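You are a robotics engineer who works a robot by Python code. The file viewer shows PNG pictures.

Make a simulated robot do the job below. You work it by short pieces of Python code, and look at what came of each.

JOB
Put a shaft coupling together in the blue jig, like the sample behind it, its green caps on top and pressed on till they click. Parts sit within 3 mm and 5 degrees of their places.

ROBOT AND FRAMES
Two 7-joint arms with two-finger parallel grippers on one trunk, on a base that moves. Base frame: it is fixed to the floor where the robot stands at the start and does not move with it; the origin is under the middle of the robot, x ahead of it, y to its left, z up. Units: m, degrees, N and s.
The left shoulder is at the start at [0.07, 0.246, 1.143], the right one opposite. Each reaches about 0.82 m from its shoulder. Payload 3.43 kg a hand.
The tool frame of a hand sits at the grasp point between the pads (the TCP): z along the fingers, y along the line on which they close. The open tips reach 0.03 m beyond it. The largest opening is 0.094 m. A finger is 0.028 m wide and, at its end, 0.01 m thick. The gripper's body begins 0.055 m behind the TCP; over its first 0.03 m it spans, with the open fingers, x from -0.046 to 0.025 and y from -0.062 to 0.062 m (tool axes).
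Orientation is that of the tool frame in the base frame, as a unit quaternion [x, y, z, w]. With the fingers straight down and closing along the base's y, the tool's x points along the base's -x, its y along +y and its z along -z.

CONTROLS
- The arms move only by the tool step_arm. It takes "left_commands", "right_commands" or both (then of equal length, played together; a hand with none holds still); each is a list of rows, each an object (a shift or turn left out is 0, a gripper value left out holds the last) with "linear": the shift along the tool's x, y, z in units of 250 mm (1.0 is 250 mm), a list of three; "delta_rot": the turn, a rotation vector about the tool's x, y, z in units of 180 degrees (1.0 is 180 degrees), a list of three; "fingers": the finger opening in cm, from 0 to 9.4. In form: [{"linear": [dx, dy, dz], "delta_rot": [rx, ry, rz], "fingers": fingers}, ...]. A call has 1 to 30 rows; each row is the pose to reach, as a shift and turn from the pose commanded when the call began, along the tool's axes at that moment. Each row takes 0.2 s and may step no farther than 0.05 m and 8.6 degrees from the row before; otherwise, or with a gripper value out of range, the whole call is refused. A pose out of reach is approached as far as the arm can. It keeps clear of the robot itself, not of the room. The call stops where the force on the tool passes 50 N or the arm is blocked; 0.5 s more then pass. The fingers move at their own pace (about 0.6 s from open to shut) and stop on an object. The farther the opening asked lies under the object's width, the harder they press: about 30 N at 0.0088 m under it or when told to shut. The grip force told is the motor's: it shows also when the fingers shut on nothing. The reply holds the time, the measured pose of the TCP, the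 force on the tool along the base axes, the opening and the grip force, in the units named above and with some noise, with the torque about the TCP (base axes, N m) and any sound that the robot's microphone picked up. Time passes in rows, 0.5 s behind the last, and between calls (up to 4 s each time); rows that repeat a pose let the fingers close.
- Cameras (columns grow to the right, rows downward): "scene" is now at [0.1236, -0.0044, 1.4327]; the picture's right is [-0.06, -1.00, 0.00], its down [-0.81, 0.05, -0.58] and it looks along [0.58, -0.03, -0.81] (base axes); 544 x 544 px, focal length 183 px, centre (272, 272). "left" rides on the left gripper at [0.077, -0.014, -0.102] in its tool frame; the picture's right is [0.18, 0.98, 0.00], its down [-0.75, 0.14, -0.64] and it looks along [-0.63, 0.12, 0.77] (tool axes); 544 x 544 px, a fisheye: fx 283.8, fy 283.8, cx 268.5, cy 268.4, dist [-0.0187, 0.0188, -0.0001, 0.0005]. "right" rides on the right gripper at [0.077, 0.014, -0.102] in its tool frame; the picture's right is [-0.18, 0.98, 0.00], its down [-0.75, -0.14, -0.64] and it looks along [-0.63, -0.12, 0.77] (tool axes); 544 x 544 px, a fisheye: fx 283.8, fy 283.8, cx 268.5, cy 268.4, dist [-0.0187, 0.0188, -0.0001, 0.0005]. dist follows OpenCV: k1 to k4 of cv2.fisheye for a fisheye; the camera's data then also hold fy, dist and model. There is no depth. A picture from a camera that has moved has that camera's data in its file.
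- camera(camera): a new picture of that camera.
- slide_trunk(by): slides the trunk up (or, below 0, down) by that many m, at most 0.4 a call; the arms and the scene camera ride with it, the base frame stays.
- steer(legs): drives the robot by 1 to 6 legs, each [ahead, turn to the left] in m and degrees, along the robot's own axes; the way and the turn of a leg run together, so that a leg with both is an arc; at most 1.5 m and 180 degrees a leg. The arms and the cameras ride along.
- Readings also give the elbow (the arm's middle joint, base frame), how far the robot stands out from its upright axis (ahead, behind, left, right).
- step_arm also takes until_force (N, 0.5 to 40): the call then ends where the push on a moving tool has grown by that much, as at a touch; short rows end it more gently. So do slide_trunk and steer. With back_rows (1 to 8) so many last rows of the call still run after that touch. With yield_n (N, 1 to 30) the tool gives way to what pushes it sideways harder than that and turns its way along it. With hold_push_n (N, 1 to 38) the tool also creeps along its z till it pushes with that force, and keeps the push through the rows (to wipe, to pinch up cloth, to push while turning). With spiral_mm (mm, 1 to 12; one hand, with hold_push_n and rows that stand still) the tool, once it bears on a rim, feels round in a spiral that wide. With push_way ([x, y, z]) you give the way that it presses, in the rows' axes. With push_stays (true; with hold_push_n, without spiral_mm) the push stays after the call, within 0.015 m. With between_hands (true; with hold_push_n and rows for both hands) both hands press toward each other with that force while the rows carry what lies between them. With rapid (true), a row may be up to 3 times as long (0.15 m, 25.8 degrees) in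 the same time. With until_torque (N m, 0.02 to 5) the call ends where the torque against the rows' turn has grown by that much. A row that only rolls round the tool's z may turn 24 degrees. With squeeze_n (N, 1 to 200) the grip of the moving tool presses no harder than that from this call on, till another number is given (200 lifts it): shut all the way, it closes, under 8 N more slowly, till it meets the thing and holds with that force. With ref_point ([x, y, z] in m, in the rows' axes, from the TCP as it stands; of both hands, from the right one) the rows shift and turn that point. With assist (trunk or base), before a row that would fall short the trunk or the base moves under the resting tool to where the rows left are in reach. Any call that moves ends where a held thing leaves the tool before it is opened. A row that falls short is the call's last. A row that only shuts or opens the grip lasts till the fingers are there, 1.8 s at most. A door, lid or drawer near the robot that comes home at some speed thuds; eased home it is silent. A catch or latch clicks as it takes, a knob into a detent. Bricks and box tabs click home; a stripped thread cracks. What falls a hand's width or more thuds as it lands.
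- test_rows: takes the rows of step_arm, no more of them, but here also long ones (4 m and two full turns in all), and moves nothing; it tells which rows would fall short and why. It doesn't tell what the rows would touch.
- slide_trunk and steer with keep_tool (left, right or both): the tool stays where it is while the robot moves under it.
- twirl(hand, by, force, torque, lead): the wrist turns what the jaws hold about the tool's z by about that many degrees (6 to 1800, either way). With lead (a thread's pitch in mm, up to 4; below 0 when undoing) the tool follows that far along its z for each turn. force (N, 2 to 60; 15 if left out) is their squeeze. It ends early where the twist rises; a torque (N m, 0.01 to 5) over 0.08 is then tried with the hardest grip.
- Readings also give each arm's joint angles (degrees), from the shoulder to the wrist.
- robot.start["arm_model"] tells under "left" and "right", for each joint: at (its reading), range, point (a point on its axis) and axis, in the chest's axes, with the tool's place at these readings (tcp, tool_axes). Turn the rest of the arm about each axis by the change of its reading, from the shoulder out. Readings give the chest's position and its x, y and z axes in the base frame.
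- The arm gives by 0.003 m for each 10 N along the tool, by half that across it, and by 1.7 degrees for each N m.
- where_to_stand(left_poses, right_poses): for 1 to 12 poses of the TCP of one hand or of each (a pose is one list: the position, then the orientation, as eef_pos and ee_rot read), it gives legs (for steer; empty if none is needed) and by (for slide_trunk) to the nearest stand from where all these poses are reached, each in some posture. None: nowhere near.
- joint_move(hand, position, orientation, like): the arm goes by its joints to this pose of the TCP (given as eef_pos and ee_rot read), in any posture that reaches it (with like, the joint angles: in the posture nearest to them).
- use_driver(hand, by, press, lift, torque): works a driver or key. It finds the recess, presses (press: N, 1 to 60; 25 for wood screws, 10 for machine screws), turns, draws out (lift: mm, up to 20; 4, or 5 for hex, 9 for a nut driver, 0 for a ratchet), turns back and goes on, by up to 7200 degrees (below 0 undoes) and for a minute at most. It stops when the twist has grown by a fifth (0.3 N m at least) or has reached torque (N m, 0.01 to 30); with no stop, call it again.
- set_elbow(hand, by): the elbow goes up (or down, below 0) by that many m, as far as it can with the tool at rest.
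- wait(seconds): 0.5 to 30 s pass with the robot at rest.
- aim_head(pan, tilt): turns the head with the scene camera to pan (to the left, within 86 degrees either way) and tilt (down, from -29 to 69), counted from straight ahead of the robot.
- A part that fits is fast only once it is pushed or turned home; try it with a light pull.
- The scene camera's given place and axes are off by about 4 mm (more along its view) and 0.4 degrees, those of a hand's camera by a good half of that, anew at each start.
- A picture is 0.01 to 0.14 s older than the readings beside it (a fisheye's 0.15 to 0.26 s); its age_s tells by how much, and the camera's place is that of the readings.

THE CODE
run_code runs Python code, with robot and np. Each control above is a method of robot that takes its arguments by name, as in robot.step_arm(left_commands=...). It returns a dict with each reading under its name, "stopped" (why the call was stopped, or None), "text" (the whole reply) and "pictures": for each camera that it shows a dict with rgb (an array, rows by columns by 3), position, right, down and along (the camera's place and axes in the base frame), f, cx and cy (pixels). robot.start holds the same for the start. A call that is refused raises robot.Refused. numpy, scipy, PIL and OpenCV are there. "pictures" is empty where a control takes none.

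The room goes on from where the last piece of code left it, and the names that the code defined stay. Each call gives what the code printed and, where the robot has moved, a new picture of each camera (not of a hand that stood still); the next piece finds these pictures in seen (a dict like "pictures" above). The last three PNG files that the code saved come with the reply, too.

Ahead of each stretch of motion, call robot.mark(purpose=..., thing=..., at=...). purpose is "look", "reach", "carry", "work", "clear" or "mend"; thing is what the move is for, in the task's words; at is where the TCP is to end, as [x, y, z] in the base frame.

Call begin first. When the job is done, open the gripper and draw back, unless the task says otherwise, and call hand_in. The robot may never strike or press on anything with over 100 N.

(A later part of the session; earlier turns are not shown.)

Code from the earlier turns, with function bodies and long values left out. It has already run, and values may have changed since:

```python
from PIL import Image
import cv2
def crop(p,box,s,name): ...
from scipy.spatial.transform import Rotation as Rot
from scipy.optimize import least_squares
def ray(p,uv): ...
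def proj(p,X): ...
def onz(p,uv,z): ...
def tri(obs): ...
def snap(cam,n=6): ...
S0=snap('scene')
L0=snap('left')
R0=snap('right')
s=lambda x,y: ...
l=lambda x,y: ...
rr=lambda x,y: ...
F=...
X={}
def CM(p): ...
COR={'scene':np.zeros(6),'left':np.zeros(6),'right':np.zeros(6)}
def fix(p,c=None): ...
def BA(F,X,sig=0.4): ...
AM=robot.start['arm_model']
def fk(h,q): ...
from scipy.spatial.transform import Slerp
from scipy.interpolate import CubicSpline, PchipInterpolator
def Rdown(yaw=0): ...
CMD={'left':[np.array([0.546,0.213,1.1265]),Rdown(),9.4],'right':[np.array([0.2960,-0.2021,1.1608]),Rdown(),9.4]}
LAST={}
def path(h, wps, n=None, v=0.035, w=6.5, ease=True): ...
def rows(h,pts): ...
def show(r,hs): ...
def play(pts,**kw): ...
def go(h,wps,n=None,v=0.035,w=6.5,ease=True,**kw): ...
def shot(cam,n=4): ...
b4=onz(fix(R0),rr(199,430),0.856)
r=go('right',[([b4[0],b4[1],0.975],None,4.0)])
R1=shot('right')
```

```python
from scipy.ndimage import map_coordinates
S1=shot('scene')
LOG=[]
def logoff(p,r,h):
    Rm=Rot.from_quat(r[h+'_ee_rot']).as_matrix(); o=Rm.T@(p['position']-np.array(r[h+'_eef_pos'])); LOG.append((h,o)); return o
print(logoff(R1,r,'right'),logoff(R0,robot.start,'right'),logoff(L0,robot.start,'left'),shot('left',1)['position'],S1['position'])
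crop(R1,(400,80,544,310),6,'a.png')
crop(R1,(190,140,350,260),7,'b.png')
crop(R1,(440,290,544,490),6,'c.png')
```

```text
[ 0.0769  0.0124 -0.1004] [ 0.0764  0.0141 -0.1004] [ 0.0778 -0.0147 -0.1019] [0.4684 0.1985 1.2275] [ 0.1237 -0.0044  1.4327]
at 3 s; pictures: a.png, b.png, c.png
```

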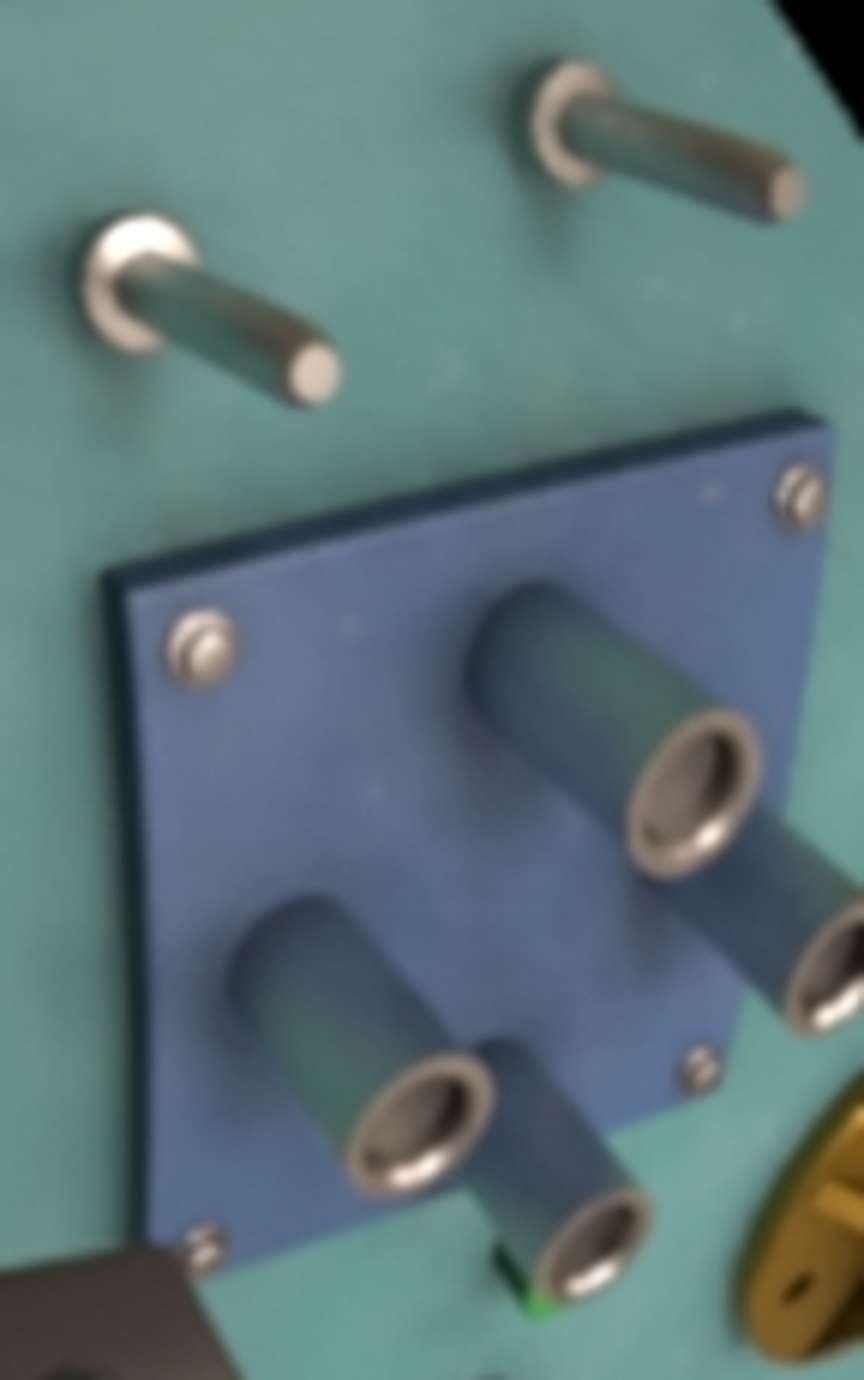

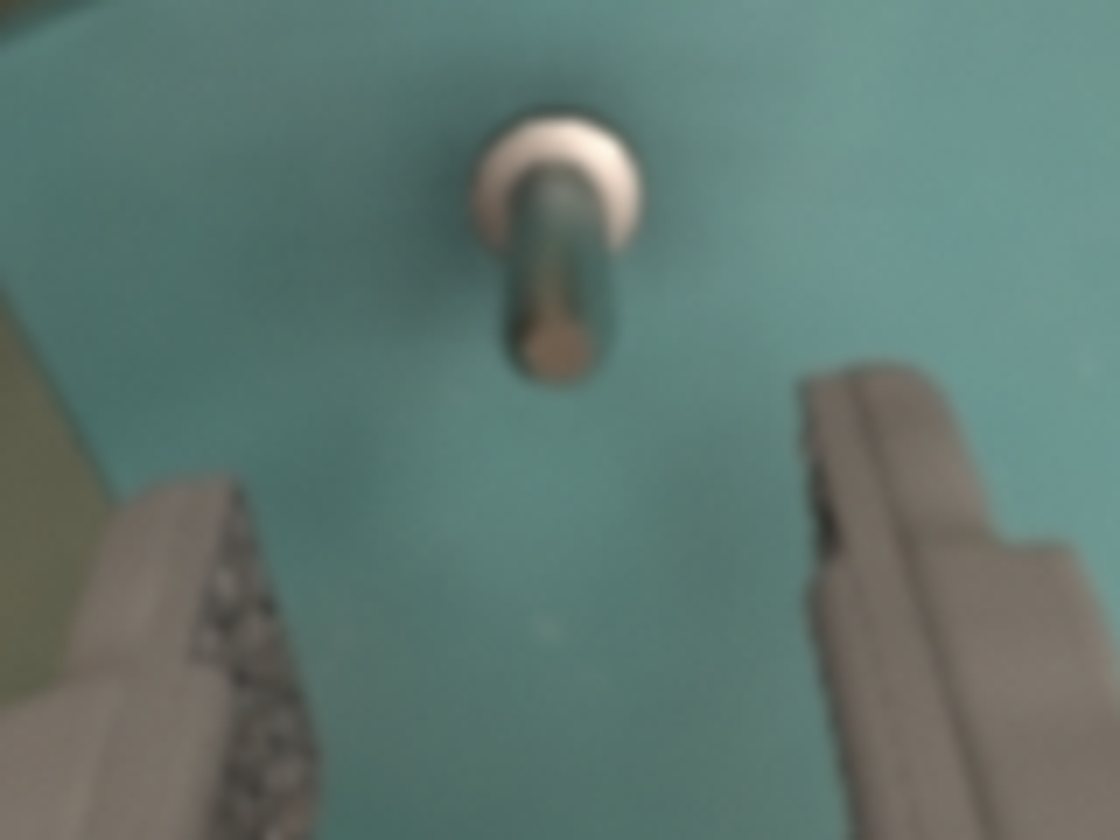

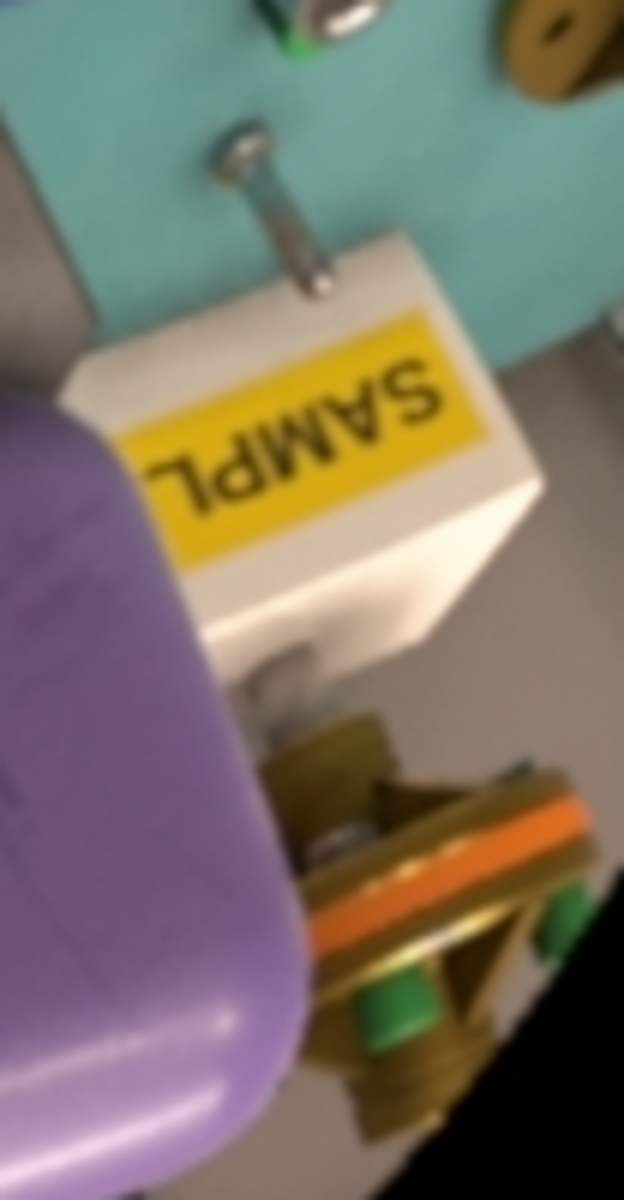

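```python
from scipy.ndimage import gaussian_filter1d, spline_filter
def samp(p,uv):
    if 'spl' not in p: p['spl']=[spline_filter(p['f32'][...,c].astype(float)) for c in range(3)]
    o=0.5 if p['cam']=='scene' else 0.
    return np.stack([map_coordinates(p['spl'][c],[uv[...,1]-o,uv[...,0]-o],order=3,prefilter=False,mode='nearest') for c in range(3)],-1)
def rect(p,c,half,N=300,ax=None):
    g=np.linspace(half,-half,N); A,B=np.meshgrid(g,g,indexing='ij')   # up=+x, left=+y
    e1,e2=(np.array([1.,0,0]),np.array([0,1.,0])) if ax is None else ax
    return np.clip(samp(p,proj(fix(p),np.array(c)+A[...,None]*e1+B[...,None]*e2)),0,255).astype(np.uint8)
def fitc(p,c,rad,win=0.0018,arc=None,fixr=False,it=3,ax=None,n=72,chan=None):
    c=np.array(c,float); q=fix(p); e1,e2=(np.array([1.,0,0]),np.array([0,1.,0])) if ax is None else ax
    th=np.radians(np.linspace(0,360,n,endpoint=False) if arc is None else np.linspace(arc[0],arc[1],n))
    U=np.cos(th)[:,None]*e1+np.sin(th)[:,None]*e2
    for k in range(it):
        d=np.linspace(-win,win,61); I=samp(p,proj(q,c+U[:,None]*(rad+d)[None,:,None]))
        if chan is None: G=np.linalg.norm(gaussian_filter1d(I,2,axis=1,order=1,mode='nearest'),axis=-1)
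        else: G=gaussian_filter1d(I@np.array(chan,float),2,axis=1,order=1,mode='nearest')
        e=d[(G*np.exp(-(d/win)**2*0.5)).argmax(1)]; pts=c+U*(rad+e)[:,None]
        A=np.c_[np.cos(th),np.sin(th),np.zeros(n) if fixr else np.ones(n)]
        o=least_squares(lambda v:(A@v-e)/(win/8),np.zeros(3),loss='cauchy',x_scale=1e-3).x
        c=c+o[0]*e1+o[1]*e2; rad+=0 if fixr else o[2]
    return c,rad,pts
def tile(p,c,rad,pts=None,lab='',N=200,half=None):
    half=half or rad*1.8; im=rect(p,c,half,N).copy(); k=(N-1)/(2*half)
    if pts is not None:
        for x in pts: cv2.circle(im,(int(round((N-1)/2-(x[1]-c[1])*k)),int(round((N-1)/2-(x[0]-c[0])*k))),1,(255,0,0),-1)
    cv2.circle(im,(int((N-1)*8),int((N-1)*8)),int(rad*k*16),(255,255,0),1,cv2.LINE_AA,4)
    cv2.putText(im,lab,(2,14),0,0.45,(255,255,255),1); return im
def sheet(ts,name,w=5):
    ts=list(ts); w=min(w,len(ts))
    while len(ts)%w: ts.append(np.zeros_like(ts[0]))
    Image.fromarray(np.vstack([np.hstack(ts[i:i+w]) for i in range(0,len(ts),w)])).save(name)
def setobs(k,p,uv):
    F[k]=[o for o in F.get(k,[]) if o[0] is not p]+[(p,np.array(uv,float))]
a1=lambda x,y:np.array([400+x/6,80+y/6])-0.5; b1_=lambda x,y:np.array([190+x/7,140+y/7])-0.5; c1=lambda x,y:np.array([440+x/6,290+y/6])-0.5
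for k,uv in {'pNear':a1(694,793),'pRight':a1(420,1124),'pFar':a1(593,1247),'sc2':a1(204,650),'sc1':a1(802,496),'sc3':a1(701,1069),'b3h':a1(142,283),'b3t':a1(315,373),'b2h':a1(574,124),'b2t':a1(787,191),'b4h':b1_(557,197),'b4t':b1_(557,351),'b1t':c1(320,284),'b1h':c1(243,156)}.items(): setobs(k,R1,uv)
setobs('b4h',R0,rr(199,431)); setobs('b4t',R0,rr(187,490)); setobs('b2t',S0,s(571,891))
X['b4h']=b4; X['b4t']=b4+[0,0,.045]; X['b2t']=X['b2h']+[0,0,.045]
BA(F,X)
ts=[]
for k,rad in [('pNear',.011),('pLeft',.011),('pRight',.011),('pFar',.011),('hN1',.005),('hN2',.005),('hN3',.005),('hN4',.005),('hF1',.005),('hF2',.005),('hubN',.012),('hubF',.012)]:
    for p,uv in F[k]:
        if p['cam']=='scene': continue
        c,rd,pts=fitc(p,onz(fix(p),uv,X[k][2]),rad); ts.append(tile(p,c,rd,pts,k+' %.1f'%(rd*1000))); print(k,p['cam'],c,rd,proj(fix(p),c)-uv)
sheet(ts,'a.png')
```

```text
scene [1.3612 5.4999 7.7587] [-0.2729  0.2195  0.2768]
left [1.5205 1.2364 0.8193] [-0.2658  0.1278 -0.1009]
right [-1.2503  0.6042 -1.3797] [-0.1207  0.3624 -0.0914]
hubN [0.4735 0.1057 0.901 ] [[0.1, 0.1], [0.1, -0.1], [-0.1, 0.4]]
hN1 [0.4942 0.1517 0.8581] [[-0.0, 0.0], [-0.0, 0.0]]
hN2 [0.5193 0.0851 0.8586] [[-0.0, 0.3], [-0.0, -0.0], [-0.0, 0.1]]
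hN3 [0.4526 0.0599 0.8584] [[-0.0, -0.1], [-0.0, 0.0], [0.0, -0.1]]
hN4 [0.4273 0.1264 0.858 ] [[-0.1, 0.1], [-0.0, 0.0], [0.0, -0.0]]
hubF [0.6854 0.1421 0.9048] [[0.0, -0.0], [0.0, -0.0]]
hF1 [0.6431 0.1165 0.8604] [[0.1, -0.2], [0.1, -0.0]]
hF2 [0.6623 0.1847 0.8593] [[0.0, 0.0], [-0.0, 0.1], [0.1, -0.1]]
pNear [ 0.5141 -0.0848  0.9062] [[0.1, 0.4], [0.0, 0.0], [0.0, 0.1]]
pLeft [ 0.554  -0.0262  0.9075] [[-0.0, 0.0], [-0.0, 0.0]]
pRight [ 0.572  -0.1255  0.9071] [[0.0, 0.1], [-0.1, -0.1], [0.2, -0.5], [-0.1, 0.2]]
pFar [ 0.6128 -0.067   0.9071] [[-0.0, 0.2], [-0.0, 0.0], [0.0, 0.0]]
sc1 [ 0.4834 -0.0212  0.8609] [[0.2, -0.3], [0.1, -0.1], [-0.0, 0.0]]
sc2 [ 0.5083 -0.1558  0.8614] [[-0.0, -0.2], [-0.0, 0.2], [0.1, 0.4], [-0.0, -0.4]]
sc3 [0.6173 0.0037 0.8618] [[-0.2, -0.5], [-0.0, -0.0], [-0.0, -0.1]]
sc4 [ 0.643  -0.1306  0.8613] [[0.2, -0.3], [0.1, -0.2], [-0.0, 0.1]]
dC [ 0.7556 -0.2302  0.8751] [[0.0, -0.1], [0.0, -0.0]]
d1 [ 0.7094 -0.2508  0.8763] [[-0.0, 0.1], [-0.0, 0.0]]
d2 [ 0.734  -0.1846  0.8747] [[0.0, -0.1], [0.0, -0.0]]
d3 [ 0.8005 -0.2076  0.8757] [[-0.0, 0.0], [-0.0, 0.0]]
d4 [ 0.7773 -0.2759  0.875 ] [[-0.0, 0.0], [-0.0, 0.0]]
cap1 [ 0.6231 -0.2215  0.863 ] [[0.1, 0.3], [0.0, 0.0], [0.0, 0.1]]
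cap2 [ 0.6777 -0.0196  0.8649] [[-0.0, 0.0], [-0.0, 0.0]]
cap3 [ 0.7667 -0.0849  0.8657] [[-0.1, 0.3], [-0.1, 0.1]]
cap4 [ 0.6345 -0.2913  0.8558] [[-0.0, 0.1], [-0.0, 0.1]]
b1h [ 0.7379 -0.0104  0.8548] [[0.2, -0.6], [-0.1, 0.2], [0.1, -0.5]]
b1t [ 0.738  -0.0095  0.8998] [[-0.0, 0.2], [0.0, -0.0], [-0.0, 0.1]]
b2h [ 0.424 -0.084  0.852] [[-0.1, 0.0], [-0.0, 0.1], [0.0, -0.1]]
b3h [ 0.4525 -0.1663  0.8531] [[-0.2, -0.1], [-0.2, -0.1], [0.1, 0.0]]
b3t [ 0.4519 -0.1672  0.9004] [[-0.2, -0.4], [-0.2, -0.3], [0.1, 0.0]]
b2t [ 0.4232 -0.0854  0.9   ] [[0.0, 0.1], [0.1, 0.3]]
b4h [ 0.4758 -0.3036  0.8542] [[-0.0, -0.0], [0.1, 0.0]]
b4t [ 0.4779 -0.3043  0.8946] [[-0.1, -0.1], [0.4, 0.2]]
pNear left [ 0.5145 -0.0834  0.9062] 0.011602131795500958 [0.8114 0.2281]
pNear right [ 0.5132 -0.0852  0.9062] 0.010090313204861243 [ 0.0147 -0.7082]
pLeft left [ 0.5538 -0.0241  0.9075] 0.011728435574183111 [ 1.2724 -0.1918]
pRight left [ 0.5725 -0.1241  0.9071] 0.010702527704579004 [0.662  0.2337]
pRight right [ 0.5717 -0.1265  0.9071] 0.012371076776616629 [-0.341  -0.5266]
pRight right [ 0.5728 -0.1256  0.9071] 0.01092648750012777 [-0.356   0.9126]
pFar left [ 0.6123 -0.0651  0.9071] 0.011384516694686998 [ 0.9138 -0.2712]
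pFar right [ 0.614  -0.0657  0.9071] 0.011126328018885287 [0.4366 0.5966]
hN1 left [0.4946 0.1519 0.8581] 0.005990783093332288 [0.0963 0.3451]
hN2 left [0.5197 0.0851 0.8586] 0.005916091379092704 [-0.0152  0.2841]
hN2 right [0.5196 0.0853 0.8586] 0.00498905068149171 [0.0389 0.2357]
hN3 left [0.453  0.06   0.8584] 0.006006007661871205 [-0.0095  0.3166]
hN3 right [0.4532 0.0601 0.8584] 0.005317729906920153 [0.0905 0.194 ]
hN4 left [0.4278 0.1267 0.858 ] 0.006103594560472993 [0.0937 0.4306]
hN4 right [0.428  0.1266 0.858 ] 0.005147044861469872 [0.0192 0.3532]
hF1 left [0.6444 0.1165 0.8604] 0.005963110999092948 [-0.0166  0.7694]
hF2 left [0.6629 0.185  0.8593] 0.006030281254704834 [0.1237 0.4506]
hF2 right [0.6627 0.1848 0.8593] 0.004990515727774491 [0.0564 0.0002]
hubN left [0.4736 0.1052 0.901 ] 0.014196745877136275 [-0.3962 -0.0244]
hubN right [0.4738 0.1067 0.901 ] 0.011952846384509415 [0.2587 0.5526]
hubF left [0.687  0.142  0.9048] 0.012782107398365057 [-0.1041  0.9452]
at 3 s; pictures: a.png
```

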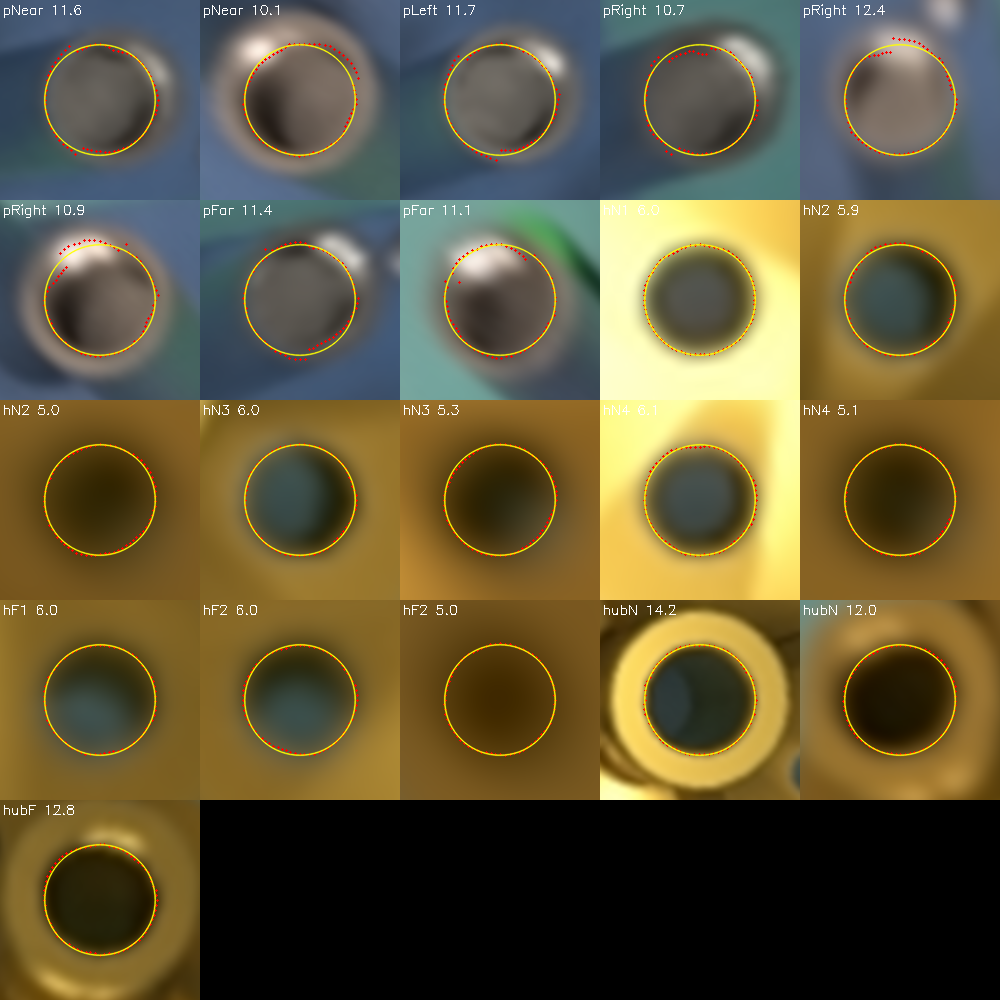

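```python
ts=[]
for k in ['hN1','hN2','hN3','hN4','hF1','hF2','hubN','hubF']:
    for p,uv in list(F[k]):
        if p['cam']=='scene': continue
        c,rd,pts=fitc(p,onz(fix(p),uv,X[k][2]),.013 if 'hub' in k else .006); setobs(k,p,proj(fix(p),c))
for k in ['pNear','pLeft','pRight','pFar']:
    for p,uv in list(F[k]):
        if p['cam']=='scene': continue
        c,rd,pts=fitc(p,onz(fix(p),uv,X[k][2]),.014,chan=(-1,0,1),win=.0025); ts.append(tile(p,c,rd,pts,k+' %.1f'%(rd*1000))); print(k,p['cam'],c,rd,proj(fix(p),c)-uv); setobs(k,p,proj(fix(p),c))
for k,rad in [('b4h',.009),('b3h',.009),('b2h',.009),('b4t',.0035),('b3t',.0035),('b2t',.0035)]:
    uv=[u for p,u in F[k] if p is R1][0]; c=onz(fix(R1),uv,0.853 if 'h' in k else 0.9); ts.append(tile(R1,c,rad,None,k))
sheet(ts,'a.png')
def clickcrop(p,uvs,name,half=12,s=16,w=4):
    ts=[]
    for uv in uvs:
        pp=p
        if len(uv)==3: pp=uv[2]
        g=np.linspace(-half,half,2*half*s+1); A,B=np.meshgrid(g,g)
        im=np.clip(samp(pp,np.stack([uv[0]+A,uv[1]+B],-1)),0,255).astype(np.uint8).copy(); c=half*s
        cv2.drawMarker(im,(c,c),(255,0,0),cv2.MARKER_CROSS,14,1); ts.append(im)
    sheet(ts,name,w)
clickcrop(R0,[(354,187),(179,217),(*b1_(802,380),R1),(*b1_(238,478),R1),(178,191,L0),(357,221,L0)],'b.png',w=3)
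```

```text
pNear left [ 0.5148 -0.0861  0.9062] 0.014529151041150093 [-0.6341  0.617 ]
pNear right [ 0.5144 -0.0844  0.9062] 0.014971527517677823 [0.2556 0.3666]
pLeft left [ 0.5549 -0.0267  0.9075] 0.014639594497402906 [-0.2622  0.6741]
pRight left [ 0.5733 -0.1259  0.9071] 0.014293867154768516 [-0.108   0.7912]
pRight right [ 0.5732 -0.1255  0.9071] 0.014576793233487095 [ 0.232  -0.0148]
pRight right [ 0.5726 -0.125   0.9071] 0.01490562376388855 [0.214  0.6157]
pFar left [ 0.6137 -0.0674  0.9071] 0.01435775092867584 [-0.1403  0.6335]
pFar right [ 0.613  -0.0665  0.9071] 0.014840127667229816 [0.2539 0.1093]
at 3 s; pictures: a.png, b.png
```

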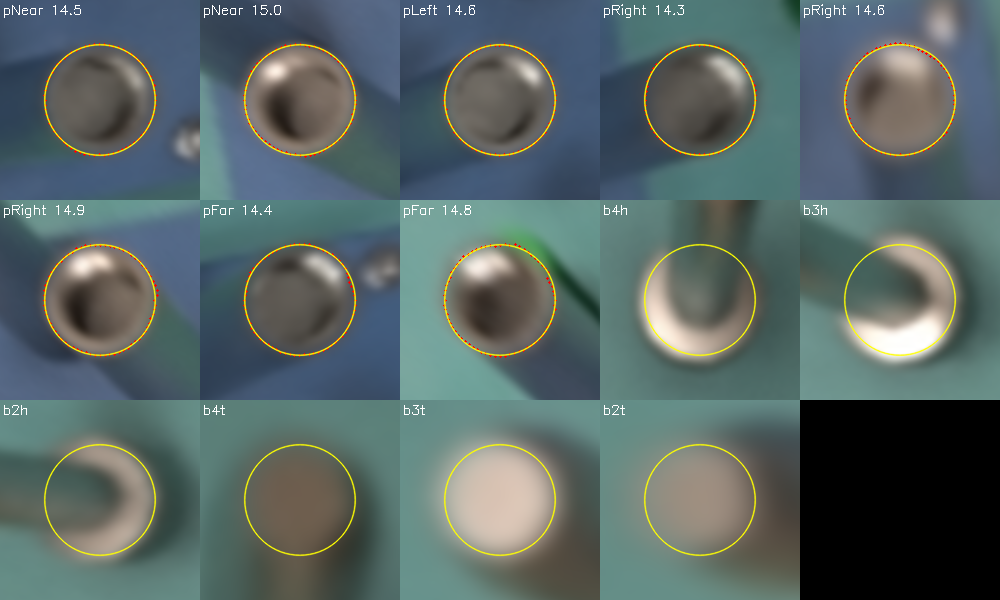

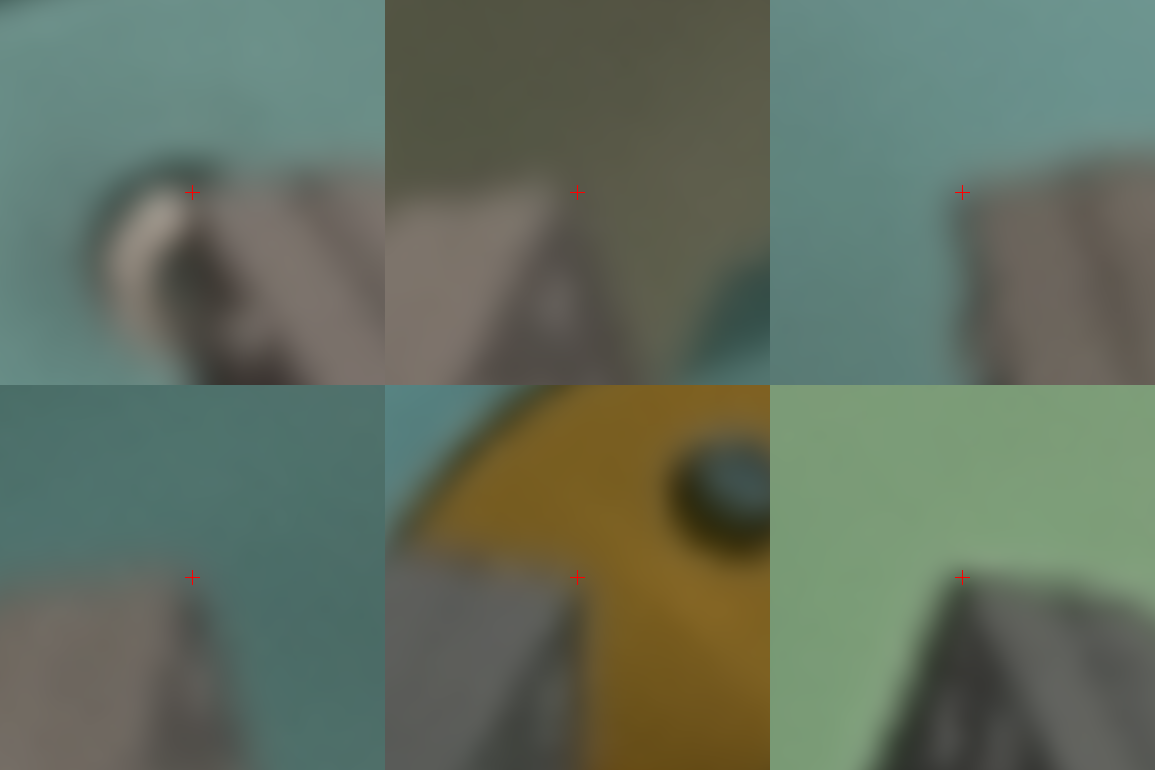

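```python
OFF={'right':np.array([0.0770,0.0142,-0.1016]),'left':np.array([0.0770,-0.0142,-0.1016])}
def _ax(sg):
    M=np.array([[-0.1843*sg,0.9829,0],[-0.7537,-0.1413*sg,-0.6418],[-0.6308,-0.1183*sg,0.7669]]).T; U,_,Vt=np.linalg.svd(M); return U@Vt
AX={'right':_ax(1),'left':_ax(-1)}
def toolcam(p):
    q=dict(p); h=p['cam']; q['position']=OFF[h].copy(); q['right'],q['down'],q['along']=AX[h].T; q.pop('dv',None); q['tool']=True; return q
def toolpose(p):
    h=p['cam']; R=CM(p)@AX[h].T; return p['position']-R@OFF[h],R
TR=toolcam(R0);TL=toolcam(L0)
FING=[(TR,.0939/2,(353.3,186.3)),(TR,-.0939/2,(178.3,215.7)),(TR,.0409/2,(303.6,183.6)),(TR,-.0409/2,(223.6,206.8)),(TL,-.0939/2,(178.6,191.0)),(TL,.0939/2,(356.3,220.2))]
PAR=dict(jx=.563,jy=-.076,ja=.185,jz=.907,R=.05,sR=.097,sz=.861,nx=.473,ny=.106,na=1.14,fz=.858,hz=.902,fx=.685,fy=.142,fa=3.67,dx=.755,dy=-.23,da=3.57,dz=.875,bh=.853,bt=.9,cz=.864,tx=.01,tz=.029,tw=0.)
for i in '1234':
    PAR['b'+i+'x'],PAR['b'+i+'y']=X['b'+i+'h'][:2]; PAR['c'+i+'x'],PAR['c'+i+'y']=X['cap'+i][:2]
def model(Q):
    pol=lambda x,y,r_,a,z:np.array([x+r_*np.cos(a),y+r_*np.sin(a),z]); M={}; h=np.pi/2
    for i,k in enumerate(['pFar','pLeft','pNear','pRight']): M[k]=pol(Q['jx'],Q['jy'],Q['R'],Q['ja']+i*h,Q['jz'])
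    for i,k in enumerate(['sc3','sc1','sc2','sc4']): M[k]=pol(Q['jx'],Q['jy'],Q['sR'],Q['ja']+(i+.5)*h,Q['sz'])
    for i in range(4):
        M['hN%d'%(i+1)]=pol(Q['nx'],Q['ny'],Q['R'],Q['na']-i*h,Q['fz']); M['hF%d'%(i+1)]=pol(Q['fx'],Q['fy'],Q['R'],Q['fa']-i*h,Q['fz']); M['d%d'%(i+1)]=pol(Q['dx'],Q['dy'],Q['R'],Q['da']-i*h,Q['dz'])
        j=str(i+1); M['b'+j+'h']=np.array([Q['b'+j+'x'],Q['b'+j+'y'],Q['bh']]); M['b'+j+'t']=np.array([Q['b'+j+'x'],Q['b'+j+'y'],Q['bt']]); M['cap'+j]=np.array([Q['c'+j+'x'],Q['c'+j+'y'],Q['cz']])
    M['hubN']=np.array([Q['nx'],Q['ny'],Q['hz']]);M['hubF']=np.array([Q['fx'],Q['fy'],Q['hz']]);M['dC']=np.array([Q['dx'],Q['dy'],Q['dz']])
    for k in Q:
        if k.endswith('.x'): M[k[:-2]]=np.array([Q[k],Q[k[:-1]+'y'],Q[k[:-1]+'z']])
    return M
def SBA(sv=0.0004,verbose=False):
    ks=list(PAR); cams=['scene','left','right']; views=[]
    for o in F.values():
        for p,_ in o:
            if not any(p is w for w in views): views.append(p)
    byv=[([k for k in F for p,_ in F[k] if p is w],np.array([uv for k in F for p,uv in F[k] if p is w])) for w in views]
    pri=np.r_[[.004,.004,.006]+[.007]*3,[.002,.002,.003]+[.004]*3,[.002,.002,.003]+[.004]*3]; nv=len(views)
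    def res(v,rep=False):
        Q=dict(zip(ks,v[18+3*nv:])); M=model(Q); out=[v[:18]/pri,v[18:18+3*nv]/sv,[(Q['tz']-.0295)/.001,Q['tw']/.0005,(Q['tx']-.01)/.005]]
        for i,(w,(kk,uv)) in enumerate(zip(views,byv)):
            j=cams.index(w['cam']); e=proj(fix(w,v[6*j:6*j+6]),np.array([M[k] for k in kk])-v[18+3*i:21+3*i])-uv
            sg=np.array([0.6 if k.startswith('sc') else 0.3 for k in kk]); out.append((e/sg[:,None]).ravel())
            if rep: print(w['cam'],'dv',np.round(v[18+3*i:21+3*i]*1000,2),'rms %.2f'%np.sqrt((e**2).mean()),{k:np.round(x,1).tolist() for k,x in zip(kk,e) if np.abs(x).max()>0.7})
        for p,y,uv in FING:
            j=cams.index(p['cam']); e=proj(fix(p,v[6*j:6*j+6]),[Q['tx'],y+np.sign(y)*Q['tw'],Q['tz']])-uv; out.append(e/0.5)
            if rep and verbose: print('fing',e)
        return np.concatenate(out)
    v0=np.r_[np.concatenate([COR[c] for c in cams]),np.zeros(3*nv),[PAR[k] for k in ks]]
    o=least_squares(res,v0,loss='soft_l1',x_scale=0.001); sd=np.sqrt(np.diag(np.linalg.pinv(o.jac.T@o.jac)))
    for j,c in enumerate(cams): COR[c]=o.x[6*j:6*j+6]; print(c,np.round(COR[c][:3]*1000,2),np.round(np.degrees(COR[c][3:]),2))
    PAR.update(zip(ks,o.x[18+3*nv:])); res(o.x,True); X.update(model(PAR))
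    print(' '.join('%s=%.4f(%.1f)'%(k,PAR[k],e*1000) for k,e in zip(ks,sd[18+3*nv:])))
SBA(verbose=True)
print(toolpose(R0),toolpose(R1),toolpose(L0))
```

```text
scene [-0.55  3.74 10.35] [-0.39  0.36  0.29]
left [ 0.68 -1.03  1.05] [-0.31  0.22 -0.27]
right [ 0.22  2.78 -0.72] [ 0.1  0.3 -0.2]
scene dv [-0.01  0.01 -0.03] rms 0.21 {}
left dv [ 0.26 -0.04  0.06] rms 0.18 {'sc3': [0.3, 0.7]}
right dv [0.13 0.08 0.11] rms 0.25 {'b4t': [-0.0, 1.0]}
right dv [-0.61 -0.04 -0.13] rms 0.26 {'b1h': [0.0, -1.0]}
fing [0.0631 0.4142]
fing [-0.0221 -0.2623]
fing [-0.102  9.363]
fing [ 0.0216 -0.6344]
fing [ 0.0558 -0.7939]
fing [0.003  0.2734]
jx=0.5635(2.1) jy=-0.0757(0.5) ja=0.1852(3.2) jz=0.9077(1.5) R=0.0500(0.1) sR=0.0964(0.4) sz=0.8614(1.6) nx=0.4732(2.1) ny=0.1053(0.5) na=1.1487(3.9) fz=0.8598(1.7) hz=0.9032(1.6) fx=0.6865(2.3) fy=0.1413(0.7) fa=3.6734(8.0) dx=0.7553(2.6) dy=-0.2293(1.4) da=3.5891(7.6) dz=0.8749(2.1) bh=0.8535(1.6) bt=0.8996(1.5) cz=0.8635(1.9) tx=0.0123(2.0) tz=0.0294(0.9) tw=0.0007(0.3) b1x=0.7372(2.4) b1y=-0.0099(0.7) c1x=0.6229(2.4) c1y=-0.2205(0.8) b2x=0.4243(2.1) b2y=-0.0839(0.7) c2x=0.6777(2.4) c2y=-0.0202(0.9) b3x=0.4531(2.1) b3y=-0.1657(0.4) c3x=0.7676(2.7) c3y=-0.0858(1.1) b4x=0.4769(2.1) b4y=-0.3030(0.5) c4x=0.6272(2.6) c4y=-0.2881(1.0)
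(array([ 0.2972, -0.2022,  1.1598]), array([[-1.    ,  0.0005,  0.    ],
       [ 0.0005,  1.    , -0.0002],
       [-0.    , -0.0002, -1.    ]])) (array([ 0.4744, -0.3038,  0.9753]), array([[-1.    , -0.0018,  0.0001],
       [-0.0018,  1.    ,  0.0018],
       [-0.0001,  0.0018, -1.    ]])) (array([0.5452, 0.2128, 1.126 ]), array([[-1.    ,  0.0006, -0.    ],
       [ 0.0006,  1.    ,  0.    ],
       [ 0.    ,  0.    , -1.    ]]))
at 3 s; pictures: none, as the robot has not moved
```

```python
FING[2]=(TR,.0409/2,(303.6,193.6)); SBA()
def padview(p,y):
    im=rect(toolcam(p),[0,y,0.005],0.035,561,(np.array([0,0,1.]),np.array([1.,0,0]))).copy()
    for x in (-.014,0,.014): cv2.line(im,(int(280-x*8000),0),(int(280-x*8000),560),(255,255,0),1)
    for z in (.03,0): cv2.line(im,(0,int(280-(z-.005)*8000)),(560,int(280-(z-.005)*8000)),(255,255,0),1)
    return np.clip(im.astype(float)*1.5,0,255).astype(np.uint8)
w_=.0939/2+PAR['tw']
sheet([padview(R0,-w_),padview(R0,w_),padview(L0,-w_),padview(L0,w_)],'a.png',2)
```

```text
scene [-0.41  3.82 10.42] [-0.41  0.35  0.28]
left [ 0.66 -1.    1.18] [-0.28  0.24 -0.26]
right [ 0.23  2.5  -0.69] [ 0.08  0.3  -0.23]
scene dv [-0.01  0.   -0.04] rms 0.21 {}
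left dv [ 0.19 -0.02  0.04] rms 0.19 {'sc3': [0.3, 0.7]}
right dv [0.16 0.06 0.1 ] rms 0.25 {'b4t': [-0.0, 1.0]}
right dv [-0.5  -0.05 -0.11] rms 0.26 {'b1h': [0.0, -1.1]}
jx=0.5634(2.1) jy=-0.0757(0.5) ja=0.1856(3.2) jz=0.9075(1.5) R=0.0500(0.1) sR=0.0964(0.4) sz=0.8612(1.6) nx=0.4730(2.1) ny=0.1053(0.5) na=1.1489(3.9) fz=0.8595(1.7) hz=0.9029(1.6) fx=0.6864(2.3) fy=0.1414(0.7) fa=3.6738(7.9) dx=0.7552(2.6) dy=-0.2292(1.4) da=3.5893(7.6) dz=0.8746(2.1) bh=0.8533(1.6) bt=0.8994(1.5) cz=0.8632(1.9) tx=0.0123(2.0) tz=0.0294(0.9) tw=0.0007(0.3) b1x=0.7371(2.3) b1y=-0.0098(0.7) c1x=0.6228(2.3) c1y=-0.2204(0.8) b2x=0.4241(2.1) b2y=-0.0839(0.6) c2x=0.6776(2.4) c2y=-0.0201(0.9) b3x=0.4530(2.1) b3y=-0.1657(0.4) c3x=0.7674(2.6) c3y=-0.0857(1.1) b4x=0.4769(2.1) b4y=-0.3030(0.5) c4x=0.6272(2.5) c4y=-0.2881(1.0)
at 3 s; pictures: a.png
```

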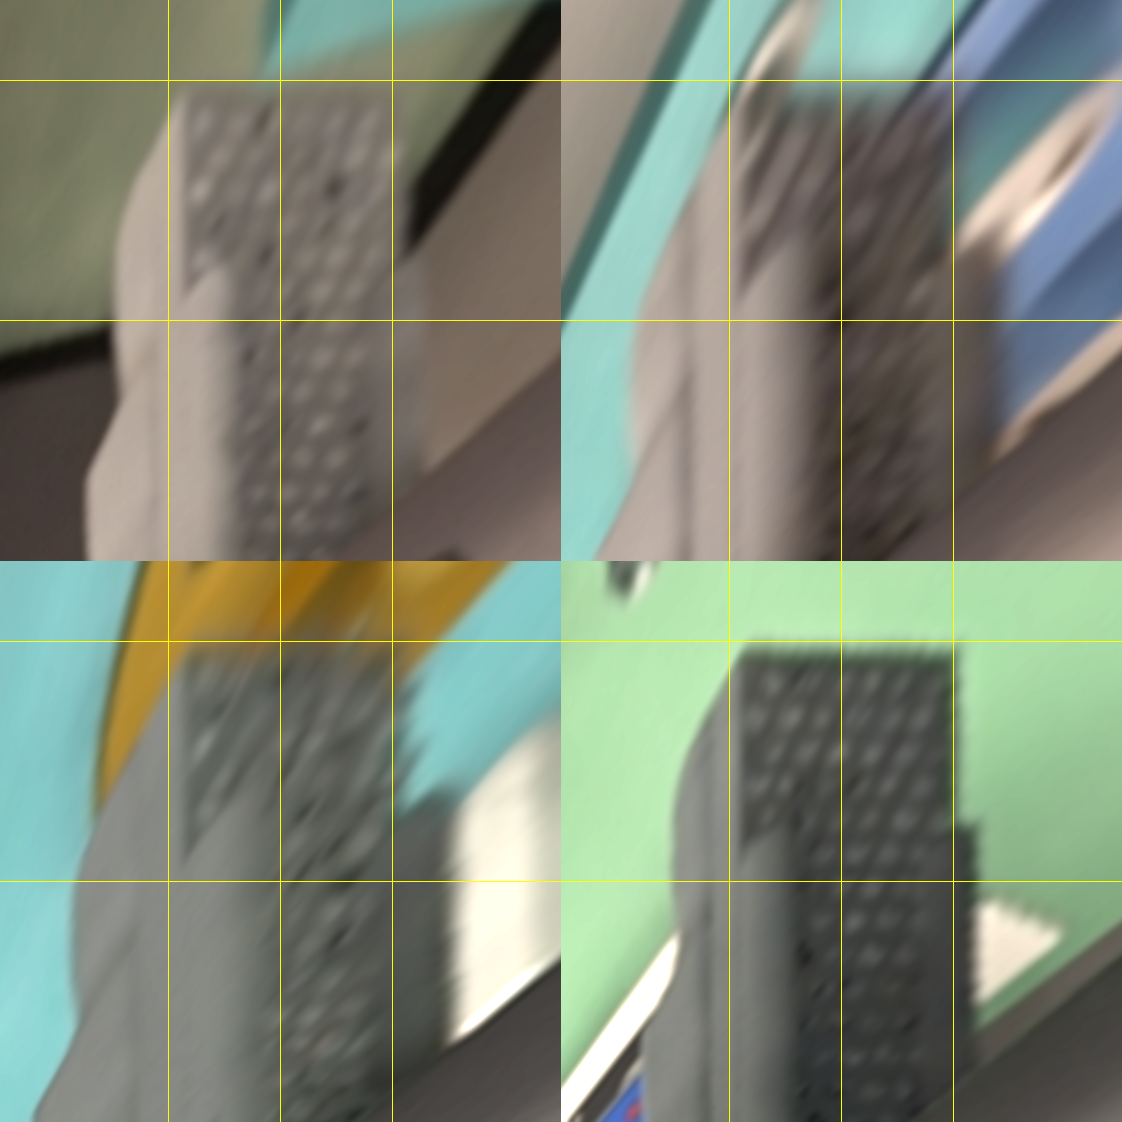

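```python
def SBA(sv=0.0004,verbose=False,last=4,keys=None):
    ks=list(PAR); cams=['scene','left','right']; views=[]
    for o in F.values():
        for p,_ in o:
            if not any(p is w for w in views): views.append(p)
    byv=[([k for k in F for p,_ in F[k] if p is w],np.array([uv for k in F for p,uv in F[k] if p is w])) for w in views]
    pri=np.r_[[.004,.004,.008]+[.007]*3,[.002,.002,.003]+[.004]*3,[.002,.002,.003]+[.004]*3]; nv=len(views)
    def res(v,rep=False):
        Q=dict(zip(ks,v[18+3*nv:])); M=model(Q); out=[v[:18]/pri,v[18:18+3*nv]/sv,[(Q['tz']-.0297)/.0007,Q['tw']/.0015,(Q['tx']-.0138)/.0005]]
        for i,(w,(kk,uv)) in enumerate(zip(views,byv)):
            j=cams.index(w['cam']); e=proj(fix(w,v[6*j:6*j+6]),np.array([M[k] for k in kk])-v[18+3*i:21+3*i])-uv
            sg=np.array([0.6 if k.startswith('sc') else 0.3 for k in kk]); out.append((e/sg[:,None]).ravel())
            if rep: print(w['cam'],w.get('name',''),'dv',np.round(v[18+3*i:21+3*i]*1000,2),'rms %.2f'%np.sqrt((e**2).mean()),{k:np.round(x,1).tolist() for k,x in zip(kk,e) if np.abs(x).max()>0.7})
        for p,y,uv in FING:
            j=cams.index(p['cam']); e=proj(fix(p,v[6*j:6*j+6]),[Q['tx'],y+np.sign(y)*Q['tw'],Q['tz']])-uv; out.append(e/0.5)
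            if rep and verbose: print('fing',e)
        return np.concatenate(out)
    v0=np.r_[np.concatenate([COR[c] for c in cams]),np.zeros(3*nv),[PAR[k] for k in ks]]
    o=least_squares(res,v0,loss='soft_l1',x_scale=0.001); sd=np.sqrt(np.diag(np.linalg.pinv(o.jac.T@o.jac)))
    for j,c in enumerate(cams): COR[c]=o.x[6*j:6*j+6]; print(c,np.round(COR[c][:3]*1000,2),np.round(np.degrees(COR[c][3:]),2))
    PAR.update(zip(ks,o.x[18+3*nv:])); res(o.x,True); X.update(model(PAR))
    print(' '.join('%s=%.4f(%.1f)'%(k,PAR[k],e*1000) for k,e in zip(ks,sd[18+3*nv:])))
SBA()
def grip(h,f,**kw): return play({h:[(CMD[h][0],CMD[h][1],f)]},**kw)
g=[PAR['b4x'],PAR['b4y'],0.907]
robot.mark(purpose='reach',thing='bolt',at=[float(x) for x in g])
r=go('right',[(g,None,3.0)],v=0.02)
R2=shot('right'); print(toolpose(R2)[0],logoff(R2,r,'right'))
sheet([tile(R2,X['b4h'],.01,N=400),tile(R2,X['b4t'],.0035,N=400)],'a.png')
```

```text
scene [-0.38  4.97  9.62] [-0.42  0.35  0.28]
left [ 0.92 -2.15  0.21] [-0.26  0.24 -0.26]
right [-0.02  1.33 -1.72] [ 0.09  0.3  -0.23]
scene  dv [-0.02  0.   -0.03] rms 0.21 {}
left  dv [ 0.19 -0.02  0.04] rms 0.19 {'sc3': [0.3, 0.7]}
right  dv [0.17 0.06 0.1 ] rms 0.25 {'b4t': [-0.0, 1.0]}
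right  dv [-0.51 -0.05 -0.11] rms 0.26 {'b1h': [0.0, -1.1]}
jx=0.5618(1.1) jy=-0.0756(0.5) ja=0.1856(3.2) jz=0.9075(1.4) R=0.0500(0.1) sR=0.0963(0.4) sz=0.8612(1.6) nx=0.4714(1.0) ny=0.1053(0.5) na=1.1489(3.9) fz=0.8596(1.6) hz=0.9030(1.6) fx=0.6847(1.3) fy=0.1413(0.7) fa=3.6738(7.9) dx=0.7535(1.8) dy=-0.2292(1.4) da=3.5894(7.6) dz=0.8746(2.1) bh=0.8533(1.6) bt=0.8994(1.5) cz=0.8633(1.8) tx=0.0137(0.5) tz=0.0296(0.7) tw=0.0008(0.3) b1x=0.7354(1.4) b1y=-0.0098(0.7) c1x=0.6211(1.5) c1y=-0.2204(0.8) b2x=0.4225(1.0) b2y=-0.0839(0.6) c2x=0.6759(1.5) c2y=-0.0201(0.9) b3x=0.4514(1.0) b3y=-0.1657(0.4) c3x=0.7657(1.9) c3y=-0.0856(1.1) b4x=0.4753(1.1) b4y=-0.3030(0.5) c4x=0.6255(1.8) c4y=-0.2880(1.0)
t 4.5 stopped: None {}
right pos [0.4765, -0.3026, 0.9063] err mm [ 1.2  0.4 -0.7] rot err [0.   0.11 0.  ] F [-0.1, -0.2, 0.4] M [-0.02, -0.04, -0.02] w 0.031 0.0 q [99.7, 66.3, 71.4, 108.8, 61.9, 95.3, -167.0] elb [0.213, -0.5, 1.1617]
[ 0.4772 -0.3025  0.9081] [ 0.0765  0.0143 -0.1032]
at 4 s; pictures: scene, right, a.png
```

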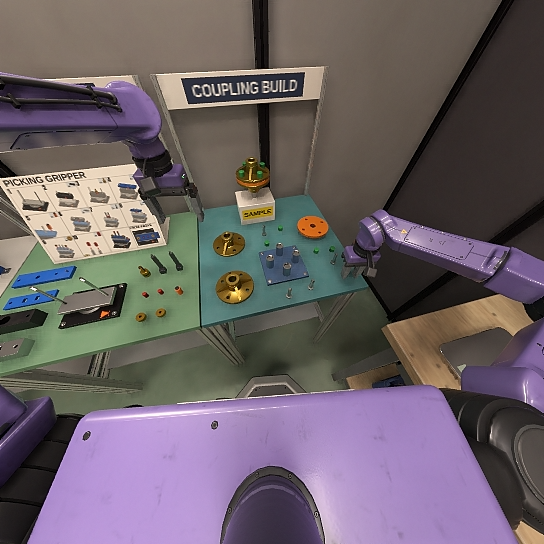

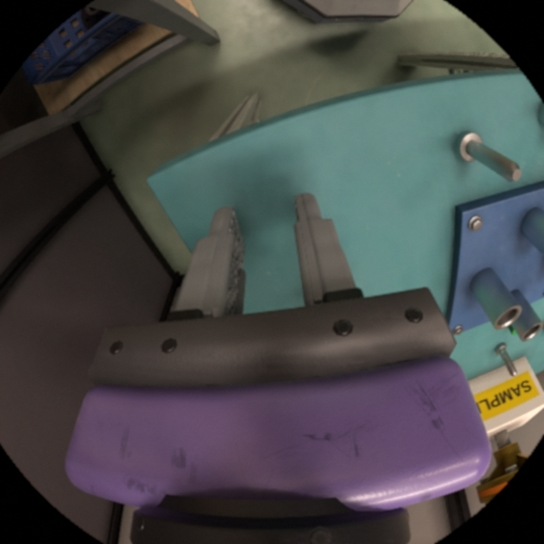

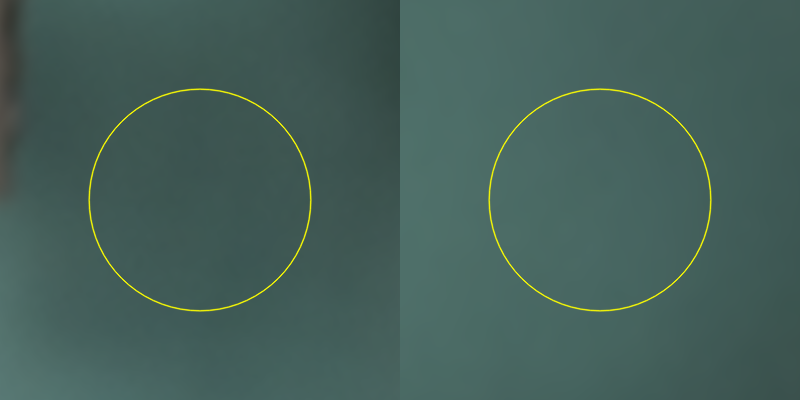

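```python
print(r['text'])
S2=shot('scene');L2=shot('left')
Image.fromarray(np.hstack([np.array(Image.fromarray(p['rgb']).crop((260,200,400,380)).resize((700,900),Image.BICUBIC)) for p in (S1,S2)])).save('a.png')
crop(L2,(0,0,544,330),2,'b.png')
crop(R2,(0,0,544,544),2,'c.png')
```

```text
time_s: 4.5
left_eef_pos: [0.5462, 0.2134, 1.1255]
left_ee_rot: [-0.001, 1.0, 0.0, 0.0]
left_wrist_force: [-0.6, 0.7, -0.5]
left_moment: [0.01, 0.0, 0.01]
left_gripper_width: 0.0939
left_gripper_force: 0.0
left_joint angles: [151.5, 13.8, 20.1, 82.7, 4.1, -88.8, 44.2]
left_elbow: [0.231, 0.3044, 1.3803]
right_eef_pos: [0.4765, -0.3026, 0.9063]
right_ee_rot: [0.0, 1.0, 0.0, -0.001]
right_wrist_force: [-0.1, -0.2, 0.4]
right_moment: [-0.02, -0.04, -0.02]
right_gripper_width: 0.031
right_gripper_force: 0.0
right_joint angles: [99.7, 66.3, 71.4, 108.8, 61.9, 95.3, -167.0]
right_elbow: [0.213, -0.5, 1.1617]
right joints allow a turn about the tool's z of: [360.0, 0.0]
trunk travel left (down, up): [-0.723, 0.117]
robot x, y, heading: [-0.0021, -0.0012, -0.1]
stands out: [0.607, 0.272, 0.373, 0.572]
chest position: [-0.0004, -0.0003, 1.1431]
chest axes: [[1.0, 0.0, -0.0002], [0.0, 1.0, 0.0001], [0.0002, -0.0001, 1.0]]
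head pan, tilt: [-3.3, 54.3]
at 4 s; pictures: a.png, b.png, c.png
```

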